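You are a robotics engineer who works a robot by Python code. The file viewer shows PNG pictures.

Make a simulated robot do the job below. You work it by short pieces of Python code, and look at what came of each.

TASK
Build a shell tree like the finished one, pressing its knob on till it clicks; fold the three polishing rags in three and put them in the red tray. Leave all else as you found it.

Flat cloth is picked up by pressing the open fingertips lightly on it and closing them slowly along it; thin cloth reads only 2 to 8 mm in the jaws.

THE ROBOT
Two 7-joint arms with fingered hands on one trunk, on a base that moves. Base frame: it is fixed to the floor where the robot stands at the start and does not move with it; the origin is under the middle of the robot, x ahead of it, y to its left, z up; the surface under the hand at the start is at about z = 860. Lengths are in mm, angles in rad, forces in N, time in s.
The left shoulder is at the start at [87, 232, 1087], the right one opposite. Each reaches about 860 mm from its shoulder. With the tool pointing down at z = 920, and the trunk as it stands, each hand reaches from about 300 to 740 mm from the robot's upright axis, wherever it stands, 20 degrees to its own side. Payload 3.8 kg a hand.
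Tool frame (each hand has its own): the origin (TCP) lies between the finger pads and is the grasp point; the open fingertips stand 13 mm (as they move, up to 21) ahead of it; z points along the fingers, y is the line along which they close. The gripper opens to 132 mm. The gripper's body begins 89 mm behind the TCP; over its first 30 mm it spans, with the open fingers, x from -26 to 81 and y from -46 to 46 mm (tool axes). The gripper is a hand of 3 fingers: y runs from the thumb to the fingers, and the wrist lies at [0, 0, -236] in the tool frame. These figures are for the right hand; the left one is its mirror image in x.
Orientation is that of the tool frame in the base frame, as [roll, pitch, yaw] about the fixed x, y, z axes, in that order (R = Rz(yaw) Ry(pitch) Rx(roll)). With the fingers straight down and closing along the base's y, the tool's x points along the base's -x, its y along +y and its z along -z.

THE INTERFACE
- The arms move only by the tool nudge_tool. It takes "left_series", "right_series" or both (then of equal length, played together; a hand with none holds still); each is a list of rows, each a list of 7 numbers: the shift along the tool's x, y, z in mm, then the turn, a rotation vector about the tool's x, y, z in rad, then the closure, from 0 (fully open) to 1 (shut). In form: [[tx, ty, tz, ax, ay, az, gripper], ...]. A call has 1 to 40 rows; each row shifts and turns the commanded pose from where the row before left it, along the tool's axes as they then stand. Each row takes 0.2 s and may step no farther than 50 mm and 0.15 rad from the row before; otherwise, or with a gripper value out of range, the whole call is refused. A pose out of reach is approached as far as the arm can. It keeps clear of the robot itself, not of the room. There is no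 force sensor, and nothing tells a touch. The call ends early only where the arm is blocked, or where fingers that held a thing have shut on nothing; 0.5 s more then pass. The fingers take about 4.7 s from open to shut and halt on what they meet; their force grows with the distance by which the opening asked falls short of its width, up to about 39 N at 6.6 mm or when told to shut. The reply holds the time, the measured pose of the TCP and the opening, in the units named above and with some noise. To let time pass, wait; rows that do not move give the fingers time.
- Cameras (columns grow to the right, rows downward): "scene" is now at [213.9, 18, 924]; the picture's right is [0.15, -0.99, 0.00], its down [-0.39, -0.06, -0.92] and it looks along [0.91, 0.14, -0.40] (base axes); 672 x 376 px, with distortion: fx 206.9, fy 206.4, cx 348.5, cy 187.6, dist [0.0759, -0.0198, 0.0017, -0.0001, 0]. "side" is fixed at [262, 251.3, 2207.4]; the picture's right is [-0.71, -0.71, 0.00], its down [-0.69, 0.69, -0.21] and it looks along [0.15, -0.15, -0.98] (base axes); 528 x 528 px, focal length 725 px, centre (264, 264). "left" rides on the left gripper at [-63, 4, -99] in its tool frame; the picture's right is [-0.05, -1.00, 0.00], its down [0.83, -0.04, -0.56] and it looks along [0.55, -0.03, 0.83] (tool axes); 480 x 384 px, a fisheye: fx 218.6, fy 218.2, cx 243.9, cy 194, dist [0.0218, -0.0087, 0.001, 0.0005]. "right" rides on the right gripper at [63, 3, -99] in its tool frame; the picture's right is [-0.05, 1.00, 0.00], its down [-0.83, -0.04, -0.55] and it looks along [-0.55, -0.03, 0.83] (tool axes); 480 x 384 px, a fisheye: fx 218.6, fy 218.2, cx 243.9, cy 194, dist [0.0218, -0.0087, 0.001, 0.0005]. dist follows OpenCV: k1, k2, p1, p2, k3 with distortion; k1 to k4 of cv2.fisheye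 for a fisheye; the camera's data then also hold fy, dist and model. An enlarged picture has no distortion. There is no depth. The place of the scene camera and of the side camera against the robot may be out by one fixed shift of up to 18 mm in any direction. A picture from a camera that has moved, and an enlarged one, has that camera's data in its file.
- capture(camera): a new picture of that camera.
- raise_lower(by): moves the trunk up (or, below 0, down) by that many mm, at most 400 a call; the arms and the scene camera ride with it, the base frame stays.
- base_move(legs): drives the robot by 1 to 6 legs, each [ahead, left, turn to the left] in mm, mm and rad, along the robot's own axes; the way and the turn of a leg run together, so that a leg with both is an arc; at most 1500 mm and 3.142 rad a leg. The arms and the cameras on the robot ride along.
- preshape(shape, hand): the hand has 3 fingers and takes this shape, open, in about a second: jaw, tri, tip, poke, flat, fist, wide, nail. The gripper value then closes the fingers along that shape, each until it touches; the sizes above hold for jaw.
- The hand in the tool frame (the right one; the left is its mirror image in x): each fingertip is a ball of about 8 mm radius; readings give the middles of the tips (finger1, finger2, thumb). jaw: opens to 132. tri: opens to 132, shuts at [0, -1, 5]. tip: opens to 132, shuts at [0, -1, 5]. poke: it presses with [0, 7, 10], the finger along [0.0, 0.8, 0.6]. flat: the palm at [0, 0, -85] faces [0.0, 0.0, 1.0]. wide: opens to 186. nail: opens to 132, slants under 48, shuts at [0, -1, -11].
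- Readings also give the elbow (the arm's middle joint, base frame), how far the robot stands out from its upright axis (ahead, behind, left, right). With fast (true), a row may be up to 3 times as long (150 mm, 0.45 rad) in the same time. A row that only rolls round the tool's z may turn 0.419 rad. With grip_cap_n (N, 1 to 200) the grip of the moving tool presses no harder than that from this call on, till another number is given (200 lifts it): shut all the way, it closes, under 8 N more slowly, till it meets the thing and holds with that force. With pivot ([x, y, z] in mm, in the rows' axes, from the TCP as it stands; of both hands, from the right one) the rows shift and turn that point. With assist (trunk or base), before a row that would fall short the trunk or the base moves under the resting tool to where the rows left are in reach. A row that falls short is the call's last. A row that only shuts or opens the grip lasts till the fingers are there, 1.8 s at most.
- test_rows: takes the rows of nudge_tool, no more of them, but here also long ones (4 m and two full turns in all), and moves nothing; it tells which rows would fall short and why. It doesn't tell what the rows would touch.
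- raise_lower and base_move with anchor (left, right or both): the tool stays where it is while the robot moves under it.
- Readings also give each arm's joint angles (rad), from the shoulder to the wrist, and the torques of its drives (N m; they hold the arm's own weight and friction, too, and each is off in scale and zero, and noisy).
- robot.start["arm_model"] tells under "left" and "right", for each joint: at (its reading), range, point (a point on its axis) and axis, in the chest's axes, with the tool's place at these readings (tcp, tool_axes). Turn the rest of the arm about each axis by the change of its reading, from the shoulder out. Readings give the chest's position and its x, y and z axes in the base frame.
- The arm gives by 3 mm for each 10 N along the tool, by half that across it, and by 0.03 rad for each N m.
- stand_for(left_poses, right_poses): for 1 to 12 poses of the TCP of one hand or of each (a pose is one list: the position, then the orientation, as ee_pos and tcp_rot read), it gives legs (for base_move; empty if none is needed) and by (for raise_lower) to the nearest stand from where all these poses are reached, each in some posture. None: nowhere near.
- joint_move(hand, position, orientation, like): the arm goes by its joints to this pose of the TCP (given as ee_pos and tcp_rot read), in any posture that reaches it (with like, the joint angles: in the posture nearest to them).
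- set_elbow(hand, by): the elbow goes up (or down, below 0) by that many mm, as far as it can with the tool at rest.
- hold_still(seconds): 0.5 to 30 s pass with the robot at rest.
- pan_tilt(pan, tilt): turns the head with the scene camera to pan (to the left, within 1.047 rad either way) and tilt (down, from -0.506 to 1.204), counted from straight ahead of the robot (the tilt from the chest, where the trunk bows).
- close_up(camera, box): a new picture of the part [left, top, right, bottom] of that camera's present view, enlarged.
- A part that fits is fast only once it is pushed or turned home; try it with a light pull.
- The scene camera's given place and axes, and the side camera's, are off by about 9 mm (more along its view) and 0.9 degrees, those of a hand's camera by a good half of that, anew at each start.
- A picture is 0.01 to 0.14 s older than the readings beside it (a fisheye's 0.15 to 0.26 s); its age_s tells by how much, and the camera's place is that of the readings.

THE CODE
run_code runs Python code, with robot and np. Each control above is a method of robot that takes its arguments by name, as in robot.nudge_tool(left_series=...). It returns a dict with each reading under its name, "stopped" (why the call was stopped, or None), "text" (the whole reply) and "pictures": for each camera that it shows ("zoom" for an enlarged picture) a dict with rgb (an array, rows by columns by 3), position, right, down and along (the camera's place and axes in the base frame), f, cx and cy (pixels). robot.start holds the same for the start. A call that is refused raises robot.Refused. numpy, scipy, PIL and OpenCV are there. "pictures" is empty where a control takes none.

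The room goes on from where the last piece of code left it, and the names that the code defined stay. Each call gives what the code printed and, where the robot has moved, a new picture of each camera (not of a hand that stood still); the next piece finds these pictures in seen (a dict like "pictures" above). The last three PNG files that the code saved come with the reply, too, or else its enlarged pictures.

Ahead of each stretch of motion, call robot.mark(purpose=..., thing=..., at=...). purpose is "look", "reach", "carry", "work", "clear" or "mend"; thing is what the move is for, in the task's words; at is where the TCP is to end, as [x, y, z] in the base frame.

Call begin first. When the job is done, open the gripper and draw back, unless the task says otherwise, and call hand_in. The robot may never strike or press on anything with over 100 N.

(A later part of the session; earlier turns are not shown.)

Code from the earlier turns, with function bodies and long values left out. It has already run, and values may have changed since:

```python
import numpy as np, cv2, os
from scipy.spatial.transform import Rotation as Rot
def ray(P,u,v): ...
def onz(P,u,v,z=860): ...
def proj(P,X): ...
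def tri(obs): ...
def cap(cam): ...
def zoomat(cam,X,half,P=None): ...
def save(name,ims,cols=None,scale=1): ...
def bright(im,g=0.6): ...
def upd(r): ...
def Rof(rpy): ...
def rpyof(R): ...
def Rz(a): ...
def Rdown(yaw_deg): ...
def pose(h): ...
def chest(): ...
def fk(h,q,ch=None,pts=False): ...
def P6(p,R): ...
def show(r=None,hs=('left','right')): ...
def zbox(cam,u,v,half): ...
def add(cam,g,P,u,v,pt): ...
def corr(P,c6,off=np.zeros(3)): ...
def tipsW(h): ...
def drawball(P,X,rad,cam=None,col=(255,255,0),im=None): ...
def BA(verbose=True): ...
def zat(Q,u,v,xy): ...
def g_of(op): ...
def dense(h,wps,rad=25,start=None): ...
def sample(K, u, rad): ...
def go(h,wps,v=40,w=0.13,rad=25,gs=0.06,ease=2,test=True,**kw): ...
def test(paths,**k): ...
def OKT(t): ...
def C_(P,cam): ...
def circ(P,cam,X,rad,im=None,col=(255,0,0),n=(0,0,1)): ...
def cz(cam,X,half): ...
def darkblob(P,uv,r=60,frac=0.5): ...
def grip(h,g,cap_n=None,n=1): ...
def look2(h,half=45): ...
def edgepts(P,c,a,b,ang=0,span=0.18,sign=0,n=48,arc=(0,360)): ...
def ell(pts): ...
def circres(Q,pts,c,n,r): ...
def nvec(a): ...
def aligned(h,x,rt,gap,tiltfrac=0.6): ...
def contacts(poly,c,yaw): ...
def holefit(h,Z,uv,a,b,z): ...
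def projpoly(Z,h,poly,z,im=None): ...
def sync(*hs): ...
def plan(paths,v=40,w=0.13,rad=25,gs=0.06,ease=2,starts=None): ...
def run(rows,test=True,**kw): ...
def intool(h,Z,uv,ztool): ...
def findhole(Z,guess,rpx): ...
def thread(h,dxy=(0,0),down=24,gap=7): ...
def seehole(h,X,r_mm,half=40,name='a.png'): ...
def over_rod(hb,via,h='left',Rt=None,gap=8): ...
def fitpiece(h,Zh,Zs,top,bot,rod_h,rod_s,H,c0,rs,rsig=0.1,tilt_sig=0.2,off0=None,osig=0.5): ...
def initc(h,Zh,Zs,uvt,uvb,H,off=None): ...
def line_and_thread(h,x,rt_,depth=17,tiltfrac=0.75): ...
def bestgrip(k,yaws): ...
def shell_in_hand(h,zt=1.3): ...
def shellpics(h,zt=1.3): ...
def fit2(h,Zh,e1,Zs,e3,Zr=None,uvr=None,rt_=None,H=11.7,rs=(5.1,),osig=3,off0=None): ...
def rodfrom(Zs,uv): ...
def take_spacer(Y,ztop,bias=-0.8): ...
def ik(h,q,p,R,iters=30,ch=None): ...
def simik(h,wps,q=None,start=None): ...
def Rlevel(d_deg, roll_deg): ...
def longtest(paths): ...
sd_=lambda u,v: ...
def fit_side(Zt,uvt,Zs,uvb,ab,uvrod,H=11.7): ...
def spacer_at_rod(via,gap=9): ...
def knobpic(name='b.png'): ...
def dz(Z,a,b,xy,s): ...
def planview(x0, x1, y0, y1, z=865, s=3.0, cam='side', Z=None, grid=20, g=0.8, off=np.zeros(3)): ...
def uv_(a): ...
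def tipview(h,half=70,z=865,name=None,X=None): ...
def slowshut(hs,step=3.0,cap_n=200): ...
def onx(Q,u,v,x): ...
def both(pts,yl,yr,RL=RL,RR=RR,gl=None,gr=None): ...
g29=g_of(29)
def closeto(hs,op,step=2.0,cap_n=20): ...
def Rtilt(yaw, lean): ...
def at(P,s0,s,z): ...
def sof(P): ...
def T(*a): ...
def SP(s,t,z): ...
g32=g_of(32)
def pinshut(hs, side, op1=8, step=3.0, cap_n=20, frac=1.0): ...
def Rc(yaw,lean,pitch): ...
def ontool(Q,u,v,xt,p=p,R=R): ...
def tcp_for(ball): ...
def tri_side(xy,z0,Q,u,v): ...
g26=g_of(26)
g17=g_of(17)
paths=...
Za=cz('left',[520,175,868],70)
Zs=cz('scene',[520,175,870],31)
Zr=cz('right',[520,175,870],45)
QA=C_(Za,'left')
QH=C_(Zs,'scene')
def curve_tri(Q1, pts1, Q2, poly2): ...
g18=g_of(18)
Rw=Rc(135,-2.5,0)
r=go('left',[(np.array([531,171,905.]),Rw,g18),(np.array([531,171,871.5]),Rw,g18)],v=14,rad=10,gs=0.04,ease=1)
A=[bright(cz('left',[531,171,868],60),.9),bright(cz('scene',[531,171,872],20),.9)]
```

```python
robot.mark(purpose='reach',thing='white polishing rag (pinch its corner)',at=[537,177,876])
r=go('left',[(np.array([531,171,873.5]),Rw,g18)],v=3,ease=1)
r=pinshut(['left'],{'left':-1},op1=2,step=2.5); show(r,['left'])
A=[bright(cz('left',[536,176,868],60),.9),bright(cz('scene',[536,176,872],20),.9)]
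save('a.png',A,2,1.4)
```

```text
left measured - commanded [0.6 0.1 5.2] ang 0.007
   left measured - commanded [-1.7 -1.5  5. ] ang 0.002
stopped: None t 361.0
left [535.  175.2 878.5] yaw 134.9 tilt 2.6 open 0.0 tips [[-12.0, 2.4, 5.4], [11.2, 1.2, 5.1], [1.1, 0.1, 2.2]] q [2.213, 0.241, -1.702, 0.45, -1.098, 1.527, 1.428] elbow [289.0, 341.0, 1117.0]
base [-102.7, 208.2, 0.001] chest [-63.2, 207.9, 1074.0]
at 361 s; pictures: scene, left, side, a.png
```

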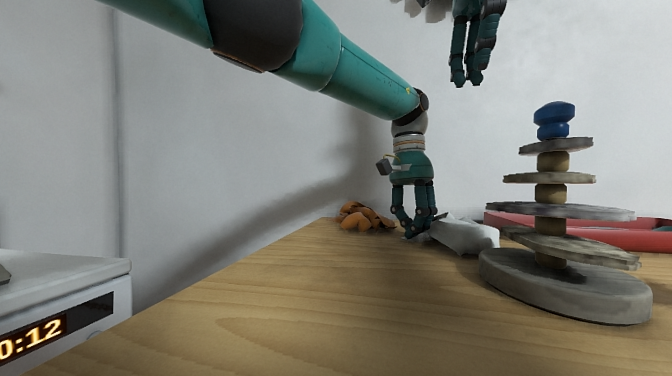

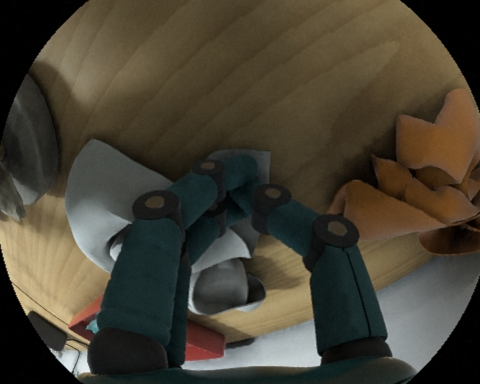

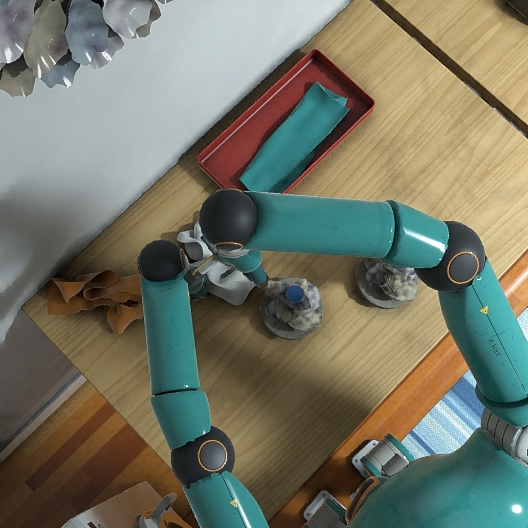

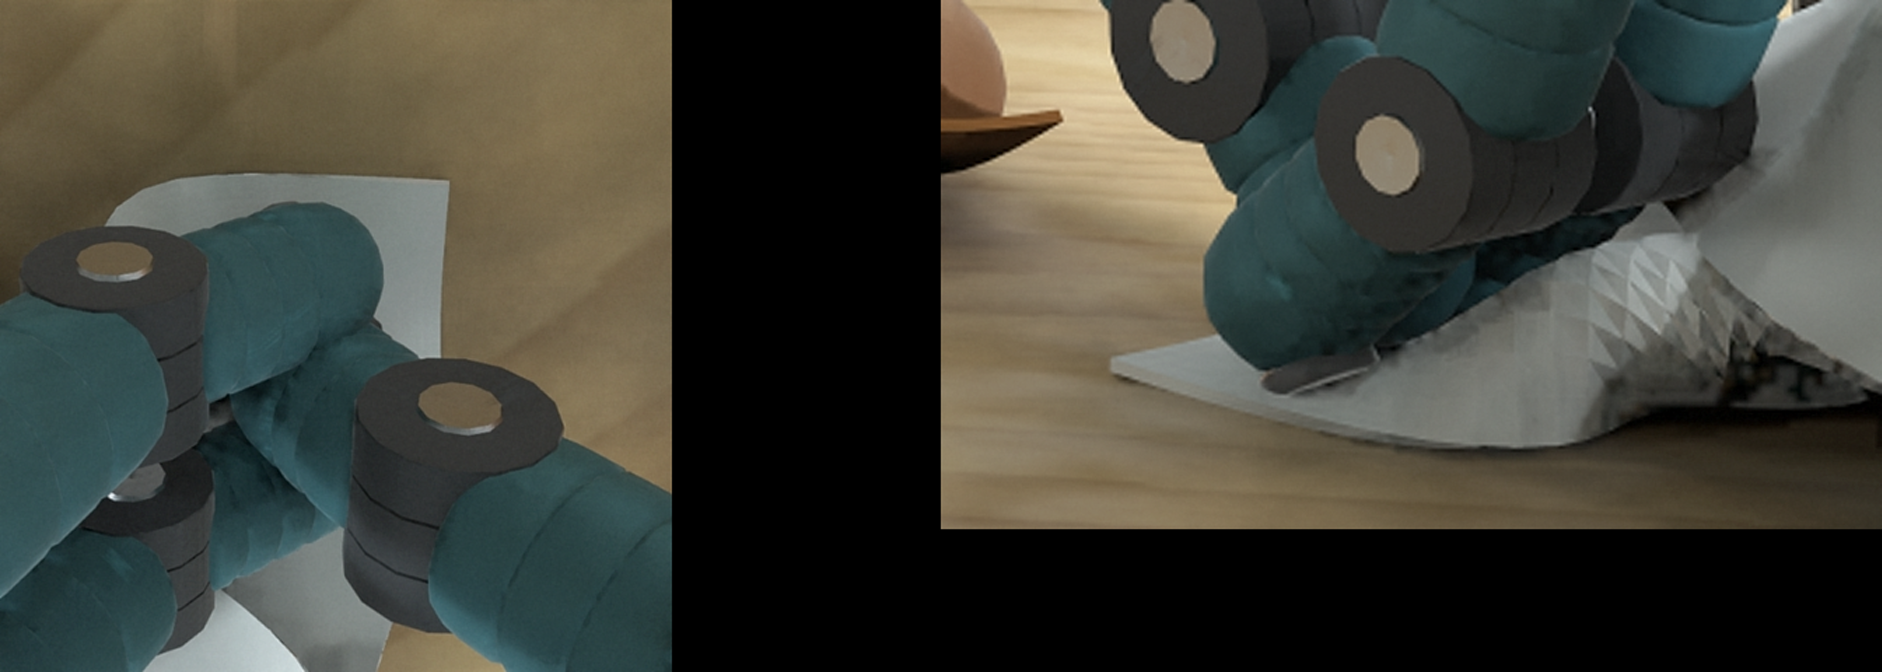

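```python
robot.mark(purpose='mend',thing='white polishing rag (draw its corner out, missed pinch)',at=[505,238,875])
Rw2=Rc(135,0,0)
r=go('left',[(np.array([532,181,875.]),Rw2,1.0),(np.array([503,240,874.]),Rw2,1.0)],v=10,rad=3,ease=1); show(r,['left'])
r=go('left',[(np.array([503,240,890.]),Rw2,1.0),(np.array([497,232,905.]),Rc(135,-1.5,0),g32)],v=10,rad=5,gs=0.045,ease=1); show(r,['left'])
a=planview(430,600,130,300,z=865,s=4,cam='left',grid=10)
save('a.png',[a,bright(cz('scene',[500,220,872],35),.9)],2,1.3)
```

```text
left measured - commanded [-0.3 -2.   2.8] ang 0.005
stopped: None t 363.1
left [502.7 238.  876.8] yaw 134.9 tilt 0.3 open 0.0 tips [[-12.3, 0.6, 4.8], [12.7, -0.6, 3.7], [1.1, 0.1, 2.2]] q [2.257, 0.613, -1.742, 1.114, -1.159, 1.365, 1.681] elbow [298.0, 452.0, 1159.9]
base [-102.7, 208.2, 0.001] chest [-62.7, 208.0, 1074.0]
stopped: None t 365.1
left [496.4 231.9 905.2] yaw 135.0 tilt 1.2 open 31.3 tips [[-11.7, 23.1, 4.7], [11.9, 24.2, 5.8], [-0.3, -24.7, 3.8]] q [2.295, 0.616, -1.717, 1.103, -1.124, 1.421, 1.682] elbow [295.1, 450.9, 1173.0]
base [-102.7, 208.2, 0.001] chest [-62.6, 208.2, 1073.9]
at 365 s; pictures: scene, left, side, a.png
```

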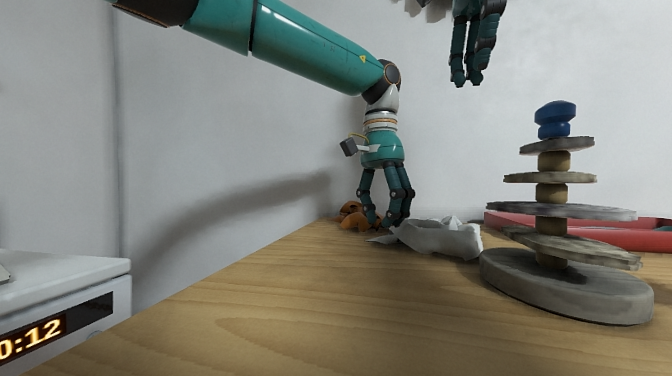

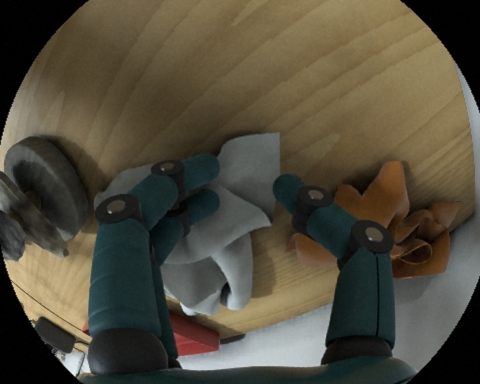

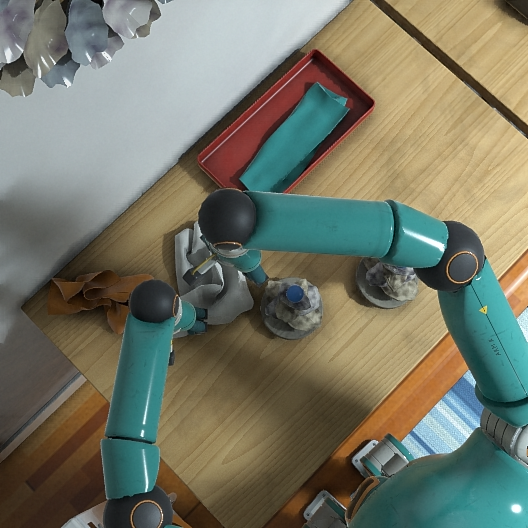

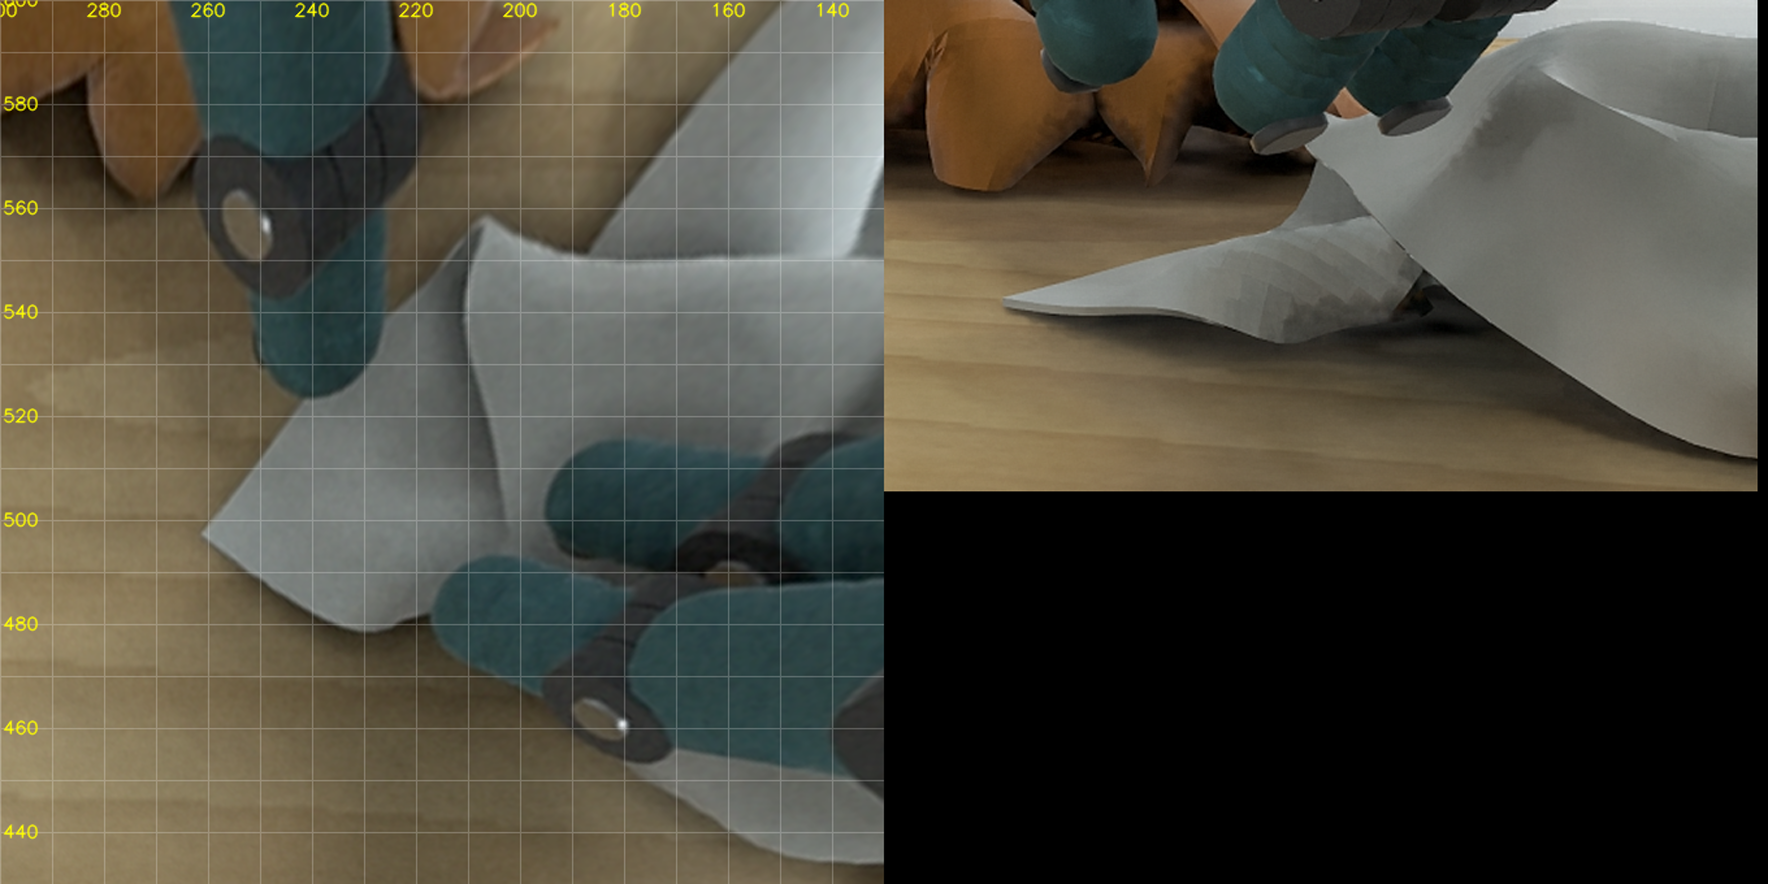

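```python
g20=g_of(20)
robot.mark(purpose='carry',thing='white polishing rag (slide its corner to the table edge)',at=[385,428,874])
r=go('left',[(np.array([508,243.5,892.]),Rc(139,4,0),g20),(np.array([508,243.5,875.]),Rc(139,4,0),g20)],v=10,rad=6,gs=0.045,ease=1); show(r,['left'])
r=go('left',[(np.array([470,275,874.5]),Rc(148,4,0),g20),(np.array([385,420,873.5]),Rc(180,4,0),g20)],v=16,rad=20,ease=1); show(r,['left'])
a=planview(320,460,340,470,z=863,s=5,cam='left',grid=10)
save('a.png',[a,bright(cz('scene',[385,420,868],35),.9)],2,1.3); print(tipsW('left'))
```

```text
left measured - commanded [-0.5 -0.6  2.6] ang 0.001
stopped: None t 366.6
left [507.5 242.9 877.6] yaw 139.0 tilt 3.9 open 20.1 tips [[-12.5, 15.7, 4.1], [12.3, 15.9, 3.9], [-0.6, -18.9, 4.1]] q [2.278, 0.595, -1.773, 1.121, -1.199, 1.367, 1.78] elbow [297.0, 446.0, 1166.1]
base [-102.7, 208.2, 0.001] chest [-63.0, 208.2, 1074.0]
   left measured - commanded [ 0.8 -3.   4.4] ang 0.010
stopped: None t 370.1
left [385.8 417.  877.9] yaw 180.0 tilt 3.9 open 19.4 tips [[-11.3, 17.6, 5.1], [12.2, 18.2, 4.7], [-0.6, -18.9, 4.1]] q [2.429, 1.223, -1.986, 1.92, -1.272, 1.232, 2.609] elbow [215.0, 624.8, 1218.0]
base [-102.7, 208.2, 0.001] chest [-62.7, 207.6, 1073.6]
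[array([374.6, 399.8, 871.5]), array([398.1, 399.2, 872.1]), array([385.2, 436.1, 875.1])]
at 370 s; pictures: scene, left, side, a.png
```

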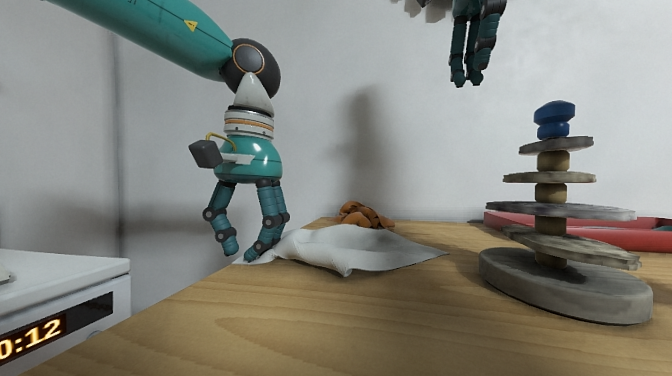

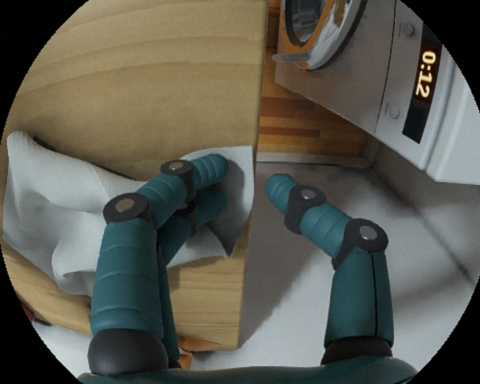

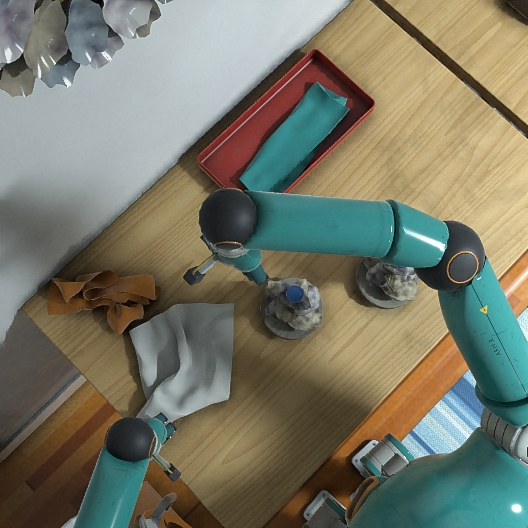

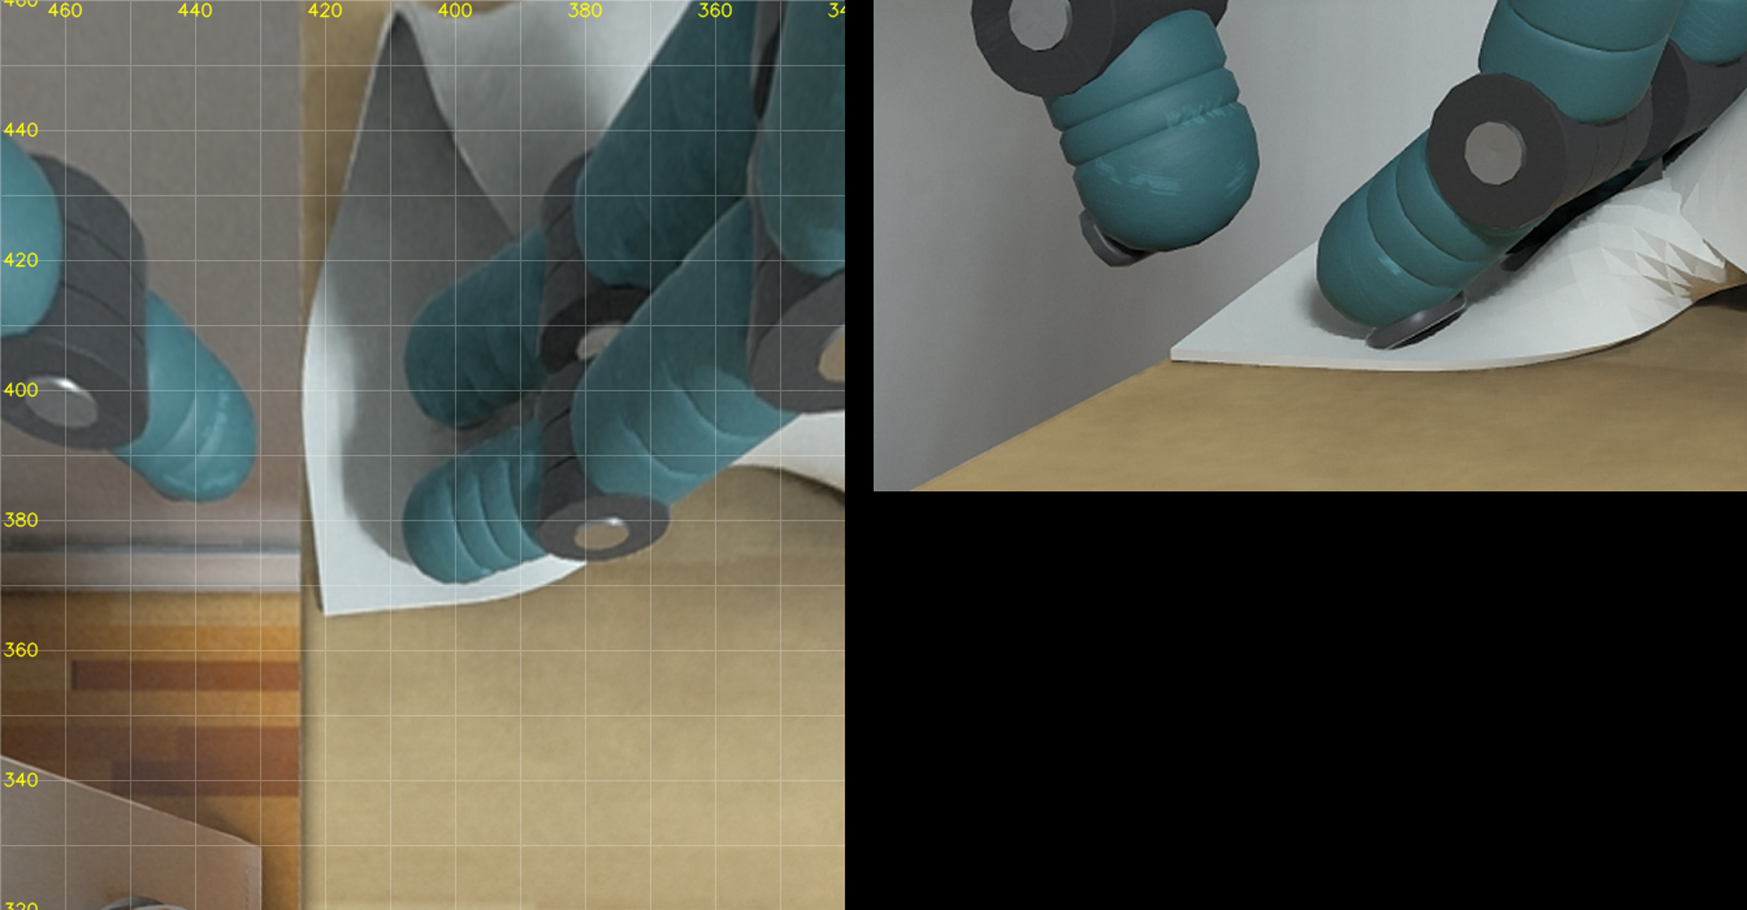

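```python
pv=planview(280,640,100,450,z=866,s=2.6); save('b.png',[pv],1,1)
def by_fingers(ball,R,op): return np.array(ball,float)-R@np.array([0,op/2+8,5.])
B=[386,415,869.2]
def W(lean,op,b=B): R=Rc(180,lean,0); return (by_fingers(b,R,op),R,g_of(op))
for lean,op in((4,20),(-22,26),(-14,12),(-3,3)):
    p_,R_,_=W(lean,op); print(lean,op,'thumb',p_+R_@np.array([0,-op/2-9,4]))
robot.mark(purpose='reach',thing='white polishing rag (pinch its corner)',at=[386,424,876])
r=go('left',[W(4,22,[386,417,868.5]),W(-22,26)],v=5,w=0.07,rad=2,gs=0.04,ease=1); show(r,['left']); print(tipsW('left'))
save('a.png',[bright(cz('left',[386,425,863],60),.9),bright(cz('scene',[386,425,866],30),.9)],2,1.4)
```

```text
4 20 thumb [386.  451.8 872.8]
-22 26 thumb [386.  455.2 854. ]
-14 12 thumb [386.  443.4 863.2]
-3 3 thumb [386.  435.  869.2]
stopped: None t 372.7
left [385.5 436.1 866.9] yaw -180.0 tilt 22.1 open 25.8 tips [[-12.1, 22.0, 6.3], [11.2, 22.3, 4.7], [-0.1, -22.2, 4.6]] q [2.224, 1.51, -1.885, 1.888, -1.009, 0.998, 2.175] elbow [159.0, 697.9, 1176.0]
base [-102.7, 208.2, 0.001] chest [-62.6, 208.1, 1073.5]
[array([373.4, 413.3, 869.4]), array([396.7, 413.7, 870.9]), array([385.3, 454.9, 854.3])]
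at 373 s; pictures: scene, left, side, b.png, a.png
```

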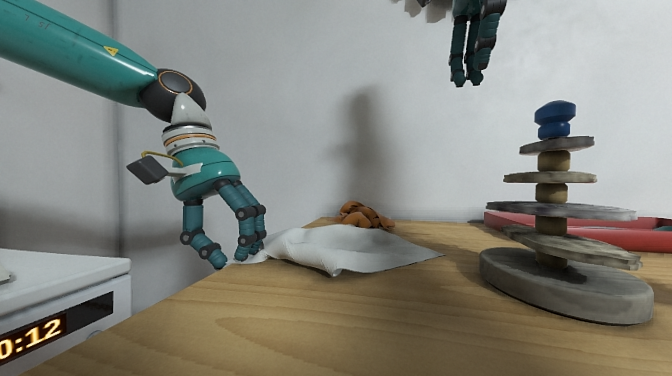

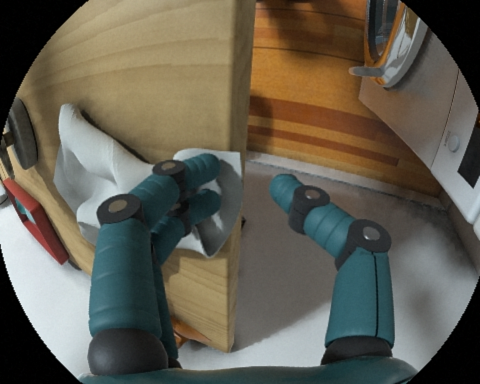

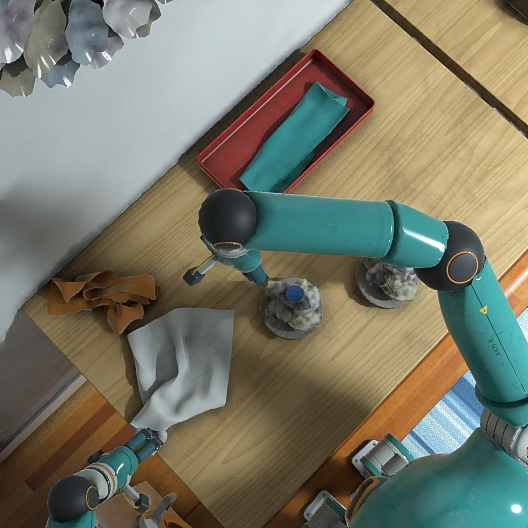

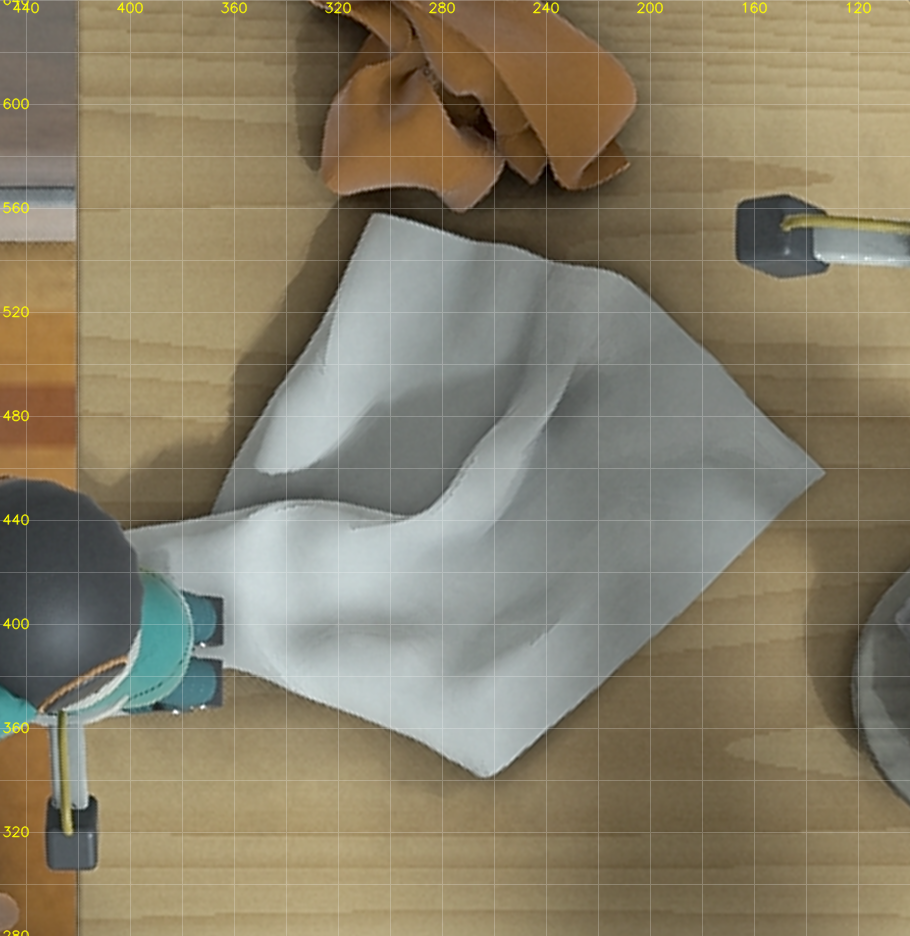

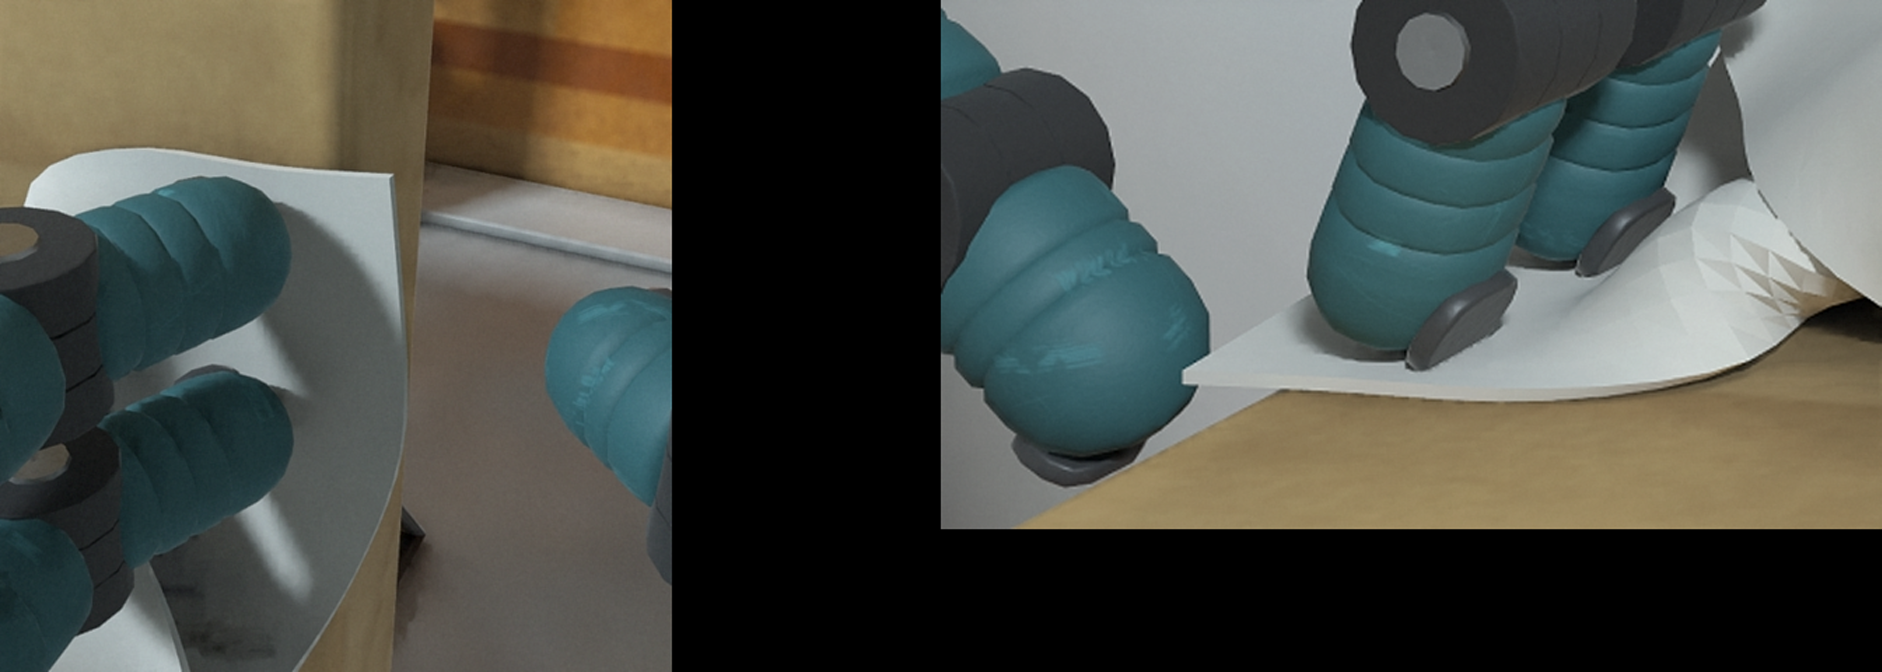

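```python
rows=plan({'left':[W(-23,24,[386,419,868.7]),W(-24,10,[386,419,869]),W(-12,0,[386,419,871])]},v=3,w=0.06,rad=0.5,gs=0.025,ease=1)
rows['left']+=[[0,0,0,0,0,0,1.0]]*2
r=run(rows,grip_cap_n=15); show(r,['left']); print(tipsW('left'))
save('a.png',[bright(cz('left',[386,425,868],60),.9),bright(cz('scene',[386,425,870],30),.9)],2,1.4)
```

```text
stopped: None t 375.6
left [385.7 427.5 874.6] yaw -179.8 tilt 11.9 open 3.4 tips [[-12.0, 5.4, 3.5], [11.6, 8.4, 3.7], [-0.2, -3.4, 1.2]] q [2.34, 1.414, -1.941, 1.92, -1.141, 1.082, 2.379] elbow [180.0, 673.9, 1195.1]
base [-102.7, 208.2, 0.001] chest [-62.4, 208.1, 1073.4]
[array([373.7, 421.5, 872.3]), array([397.3, 418.6, 872.7]), array([385.5, 430.6, 872.7])]
at 376 s; pictures: scene, left, side, a.png
```

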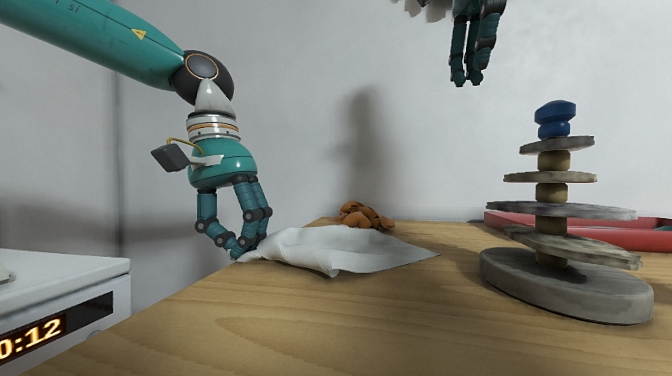

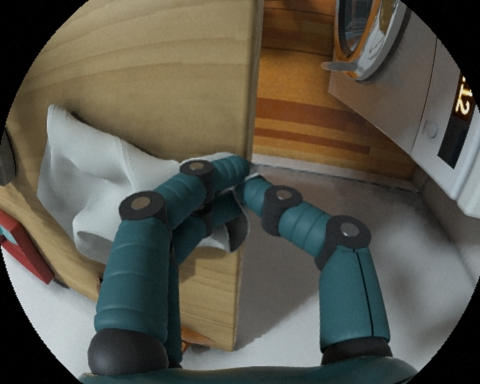

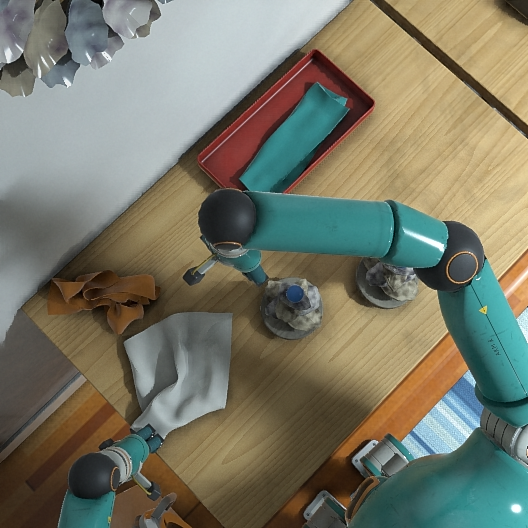

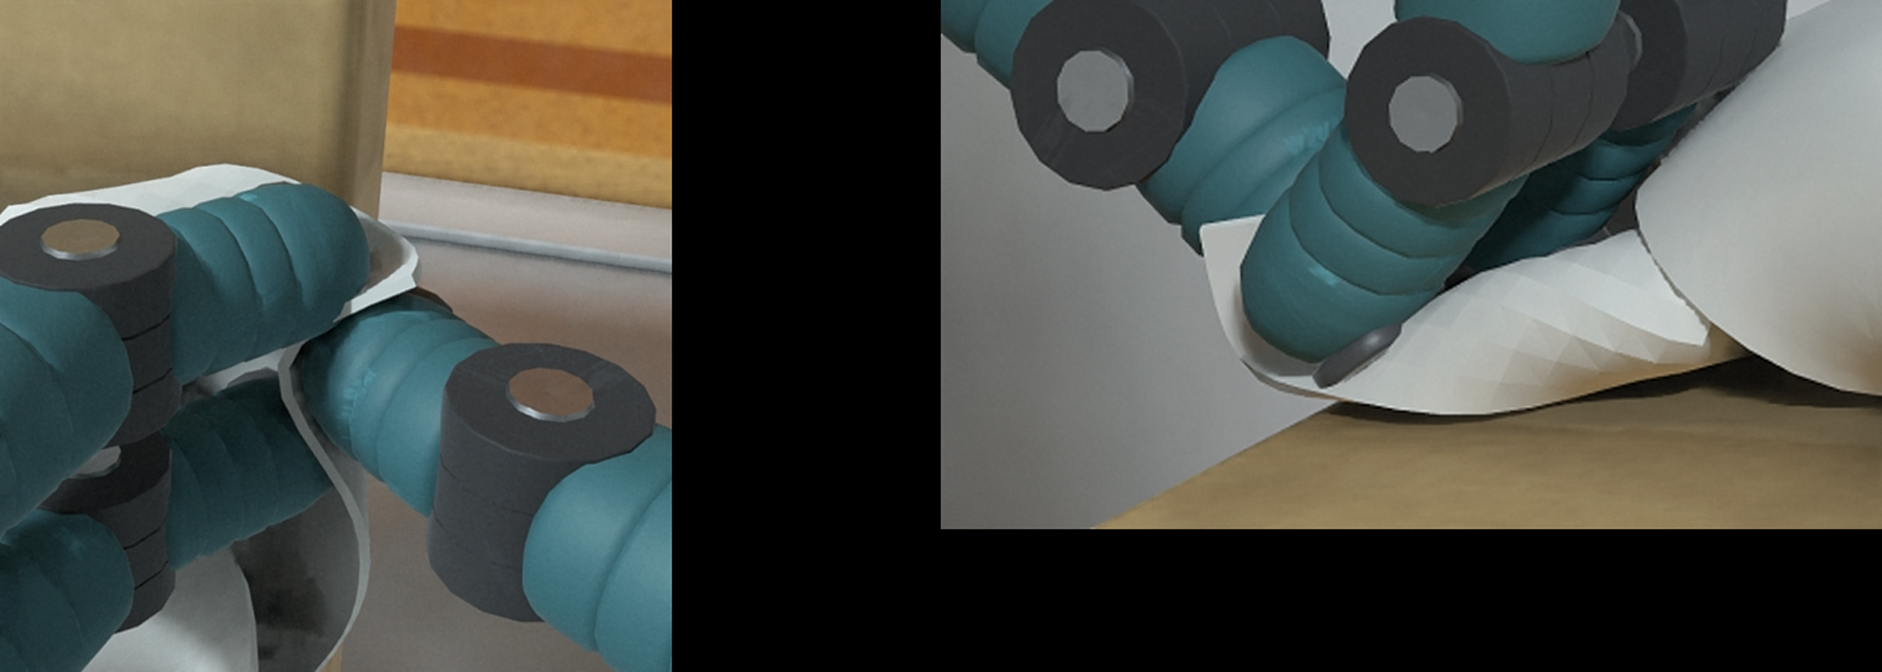

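```python
robot.mark(purpose='work',thing='white polishing rag (lift it to hang open)',at=[450,365,1225])
wps=[(np.array([390,420,915.]),Rc(175,-6,0),1),(np.array([430,380,1050.]),Rc(125,0,10),1),(np.array([450,365,1225.]),Rc(90,0,25),1)]
longtest({'left':wps})
r=go('left',wps,v=26,w=0.13,rad=30); show(r,['left'])
Zs=cz('scene',[450,350,1060],170); Zt=cz('side',[450,350,1060],110)
save('a.png',[bright(Zs,.9)],1,2.5); save('b.png',[bright(Zt,.9)],1,1.6); save('c.png',[bright(cap('left'),.8),bright(cap('right'),.8)],2,2)
```

```text
every row is in reach
left fingertips at the last pose, as now bent (base frame): [[446.0, 376.0, 1219.0], [444.0, 352.0, 1218.0], [453.0, 364.0, 1226.0]]
stopped: None t 379.7
left [ 449.3  364.4 1224.5] yaw 90.1 tilt 24.8 open 1.7 tips [[-12.2, 3.7, 4.9], [11.6, 8.4, 3.7], [-0.3, -2.8, 0.4]] q [2.796, 1.101, -1.588, 1.403, -1.243, 1.693, 0.883] elbow [180.0, 574.0, 1309.9]
base [-102.7, 208.2, 0.001] chest [-62.4, 208.1, 1073.8]
at 381 s; pictures: scene, left, side, a.png, b.png, c.png
```

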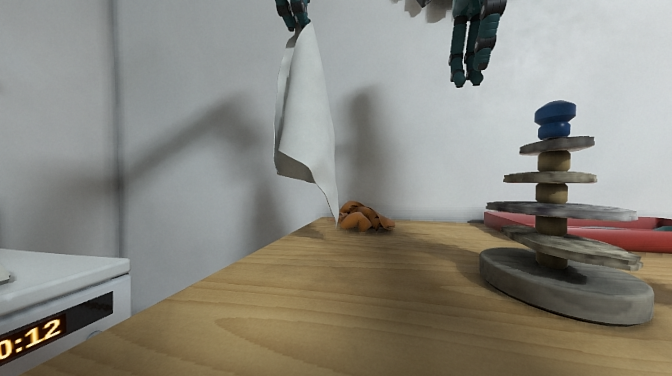

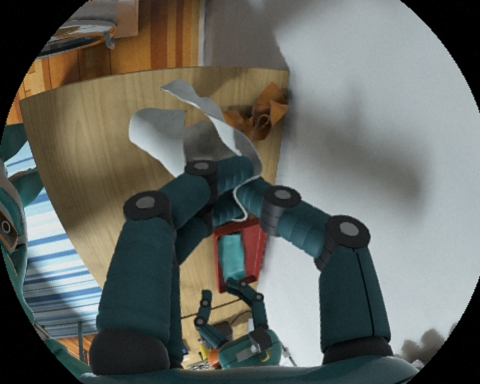

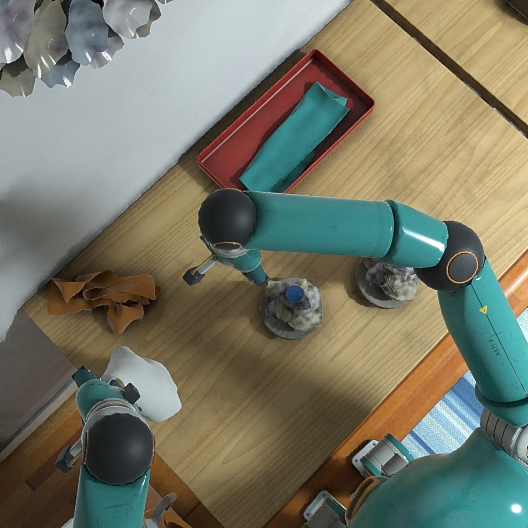

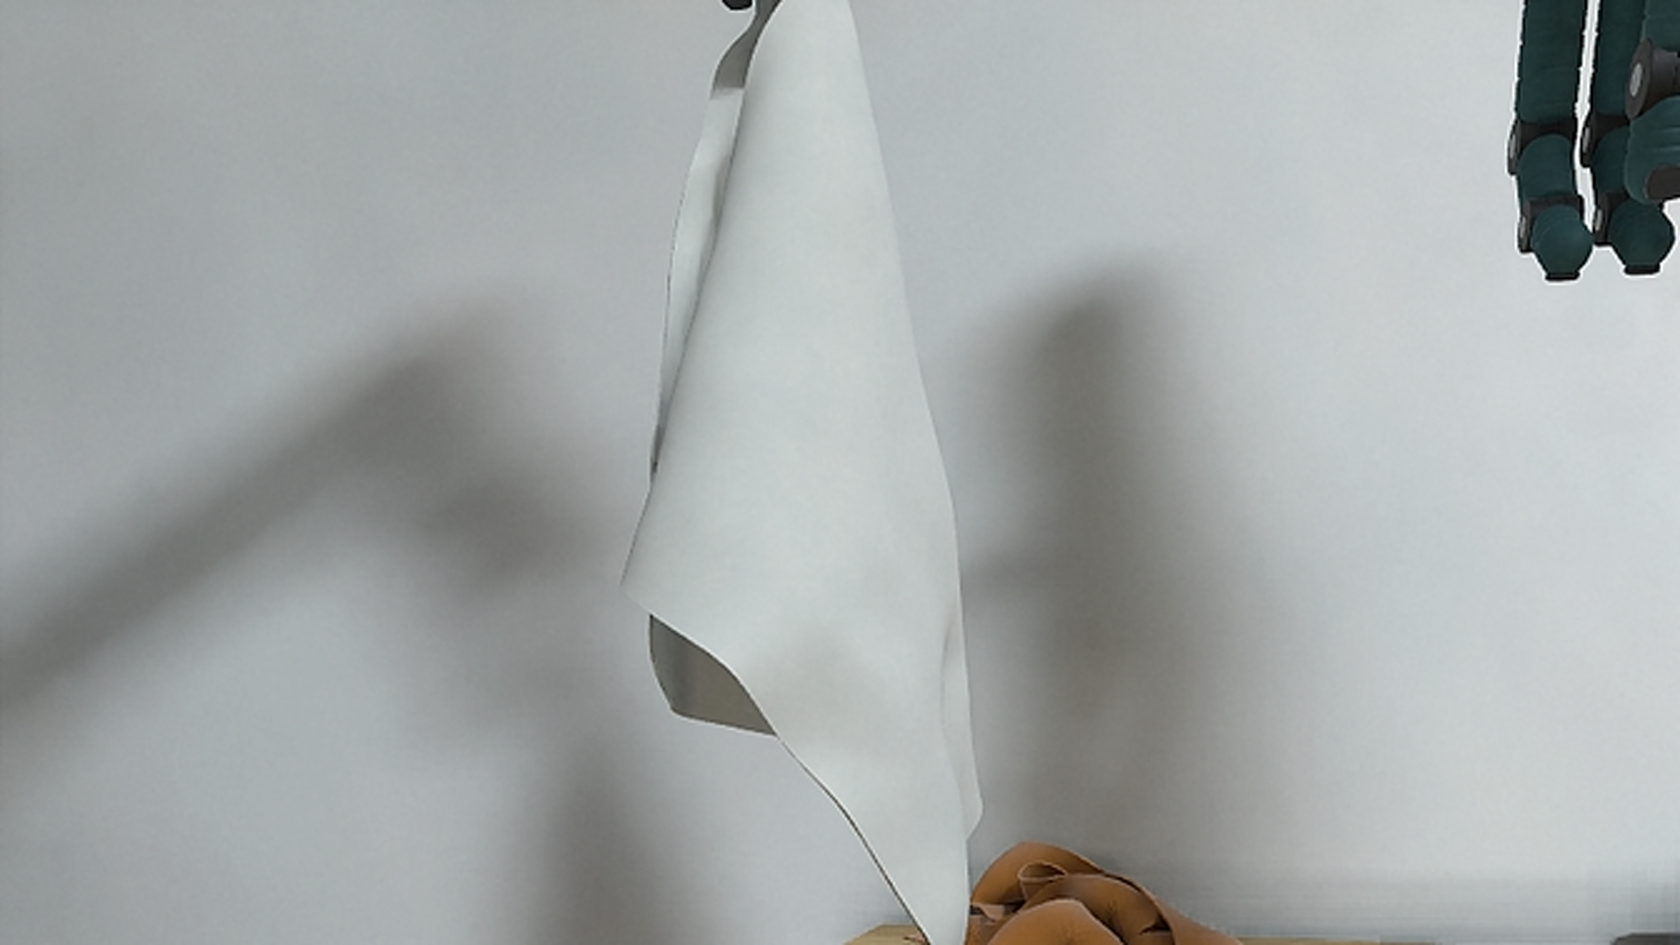

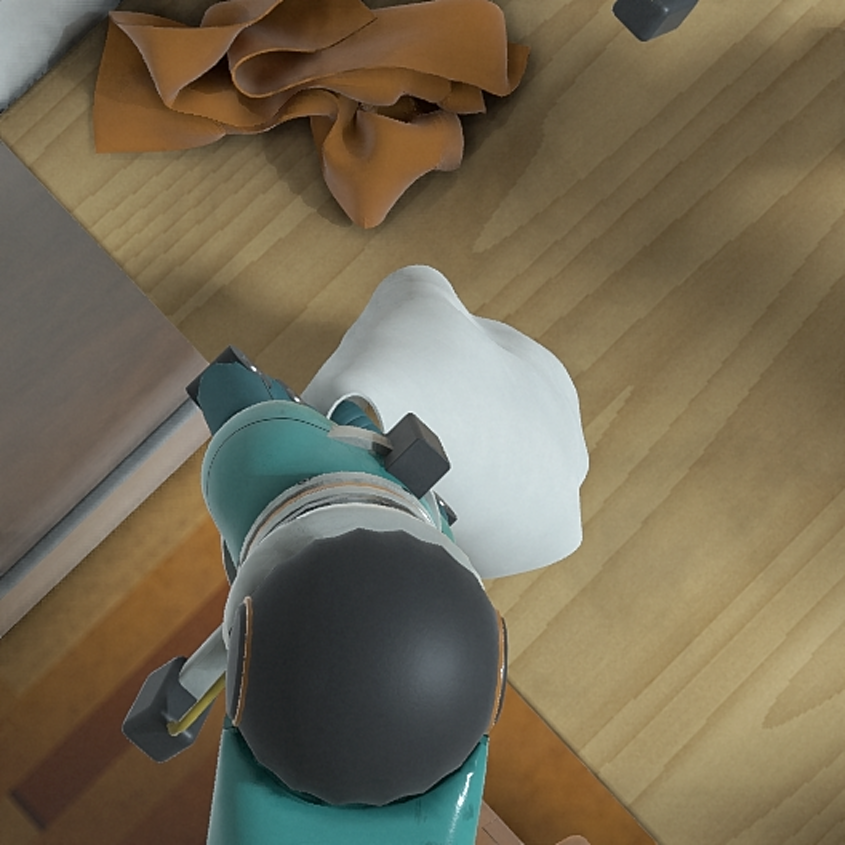

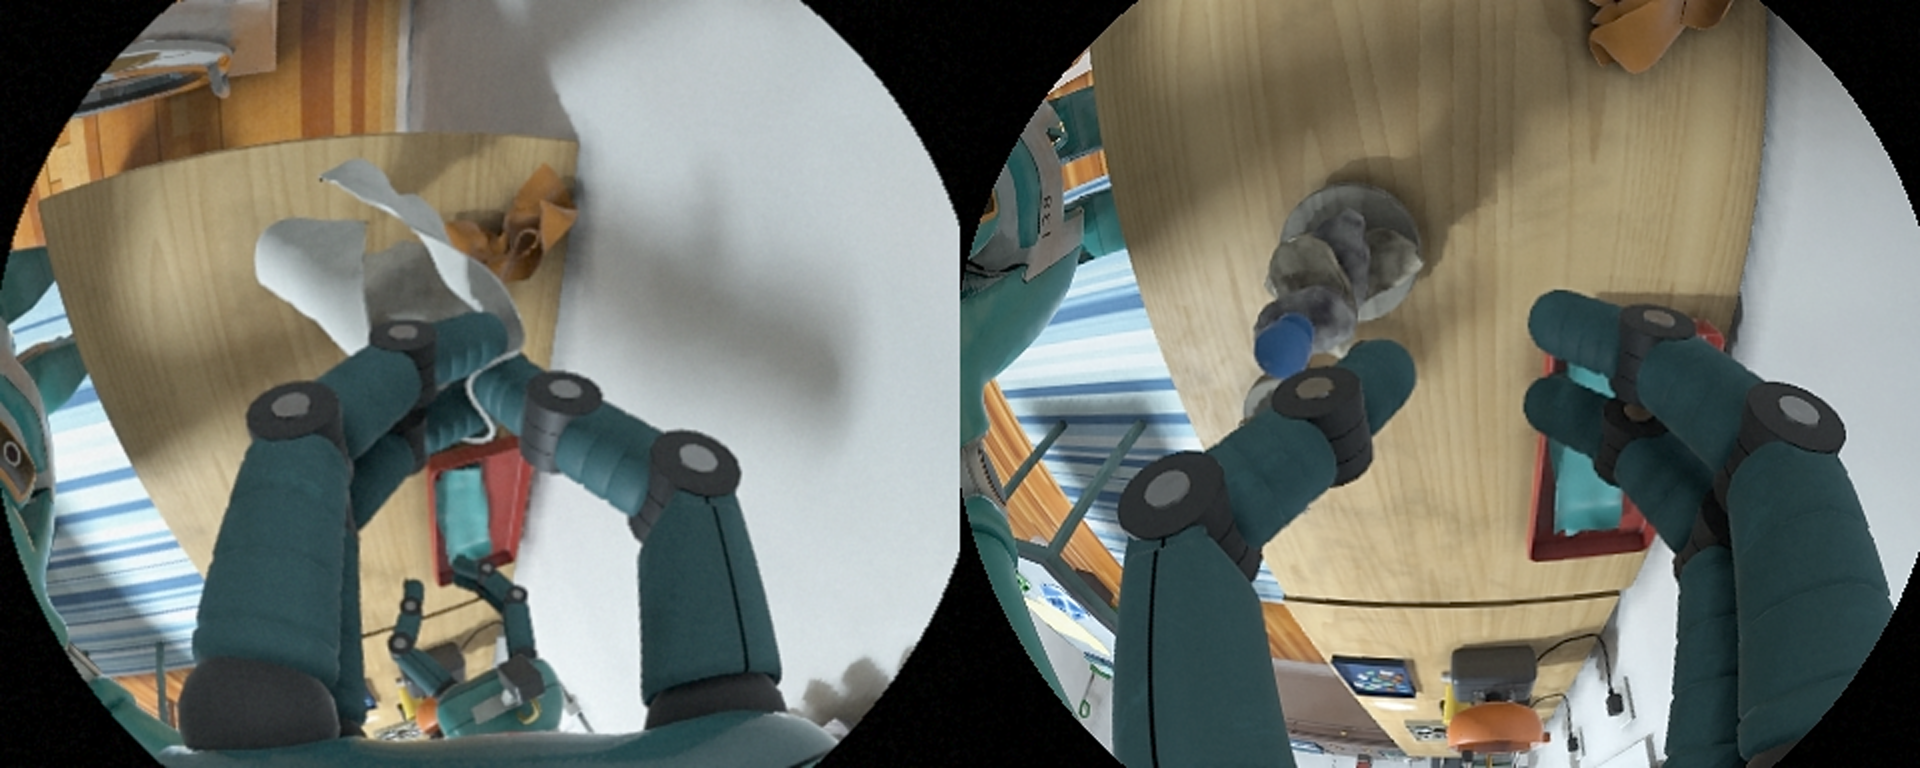

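```python
def Rfw(h,phi,alpha,roll=0):
    f,a=np.radians(phi),np.radians(alpha)
    z=np.array([np.cos(f)*np.cos(a),np.sin(f)*np.cos(a),-np.sin(a)]); dn=np.array([-np.cos(f)*np.sin(a),-np.sin(f)*np.sin(a),-np.cos(a)])
    x=dn if h=='left' else -dn
    return np.c_[x,np.cross(z,x),z]@Rot.from_euler('z',roll,degrees=True).as_matrix()
Q=C_(Zs,'scene'); Lf=C_(cap('left'),'left')
print('E',tri([(Q,672/2.5,712/2.5),(Lf,161,90)]))
for phi,al in((35,25),(25,20),(45,30)):
    print(phi,al); longtest({'left':[(np.array([485,375,1230.]),Rfw('left',phi,al),1)],'right':[(np.array([400,260,1030.]),Rfw('right',phi,30),g26)]})
```

```text
E (array([431.4, 392. , 978.8]), [0.3, 0.3])
35 25
every row is in reach
left fingertips at the last pose, as now bent (base frame): [[490.0, 383.0, 1239.0], [479.0, 380.0, 1217.0], [487.0, 373.0, 1229.0]]
right fingertips at the last pose, as now bent (base frame): [[420.0, 248.0, 1038.0], [410.0, 241.0, 1017.0], [390.0, 280.0, 1028.0]]
25 20
every row is in reach
left fingertips at the last pose, as now bent (base frame): [[490.0, 382.0, 1240.0], [481.0, 382.0, 1217.0], [487.0, 372.0, 1230.0]]
right fingertips at the last pose, as now bent (base frame): [[418.0, 245.0, 1038.0], [407.0, 240.0, 1017.0], [393.0, 281.0, 1028.0]]
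45 30
every row is in reach
left fingertips at the last pose, as now bent (base frame): [[489.0, 384.0, 1238.0], [477.0, 378.0, 1218.0], [487.0, 373.0, 1229.0]]
right fingertips at the last pose, as now bent (base frame): [[422.0, 252.0, 1038.0], [413.0, 244.0, 1017.0], [387.0, 278.0, 1028.0]]
at 384 s; pictures: scene, side
```

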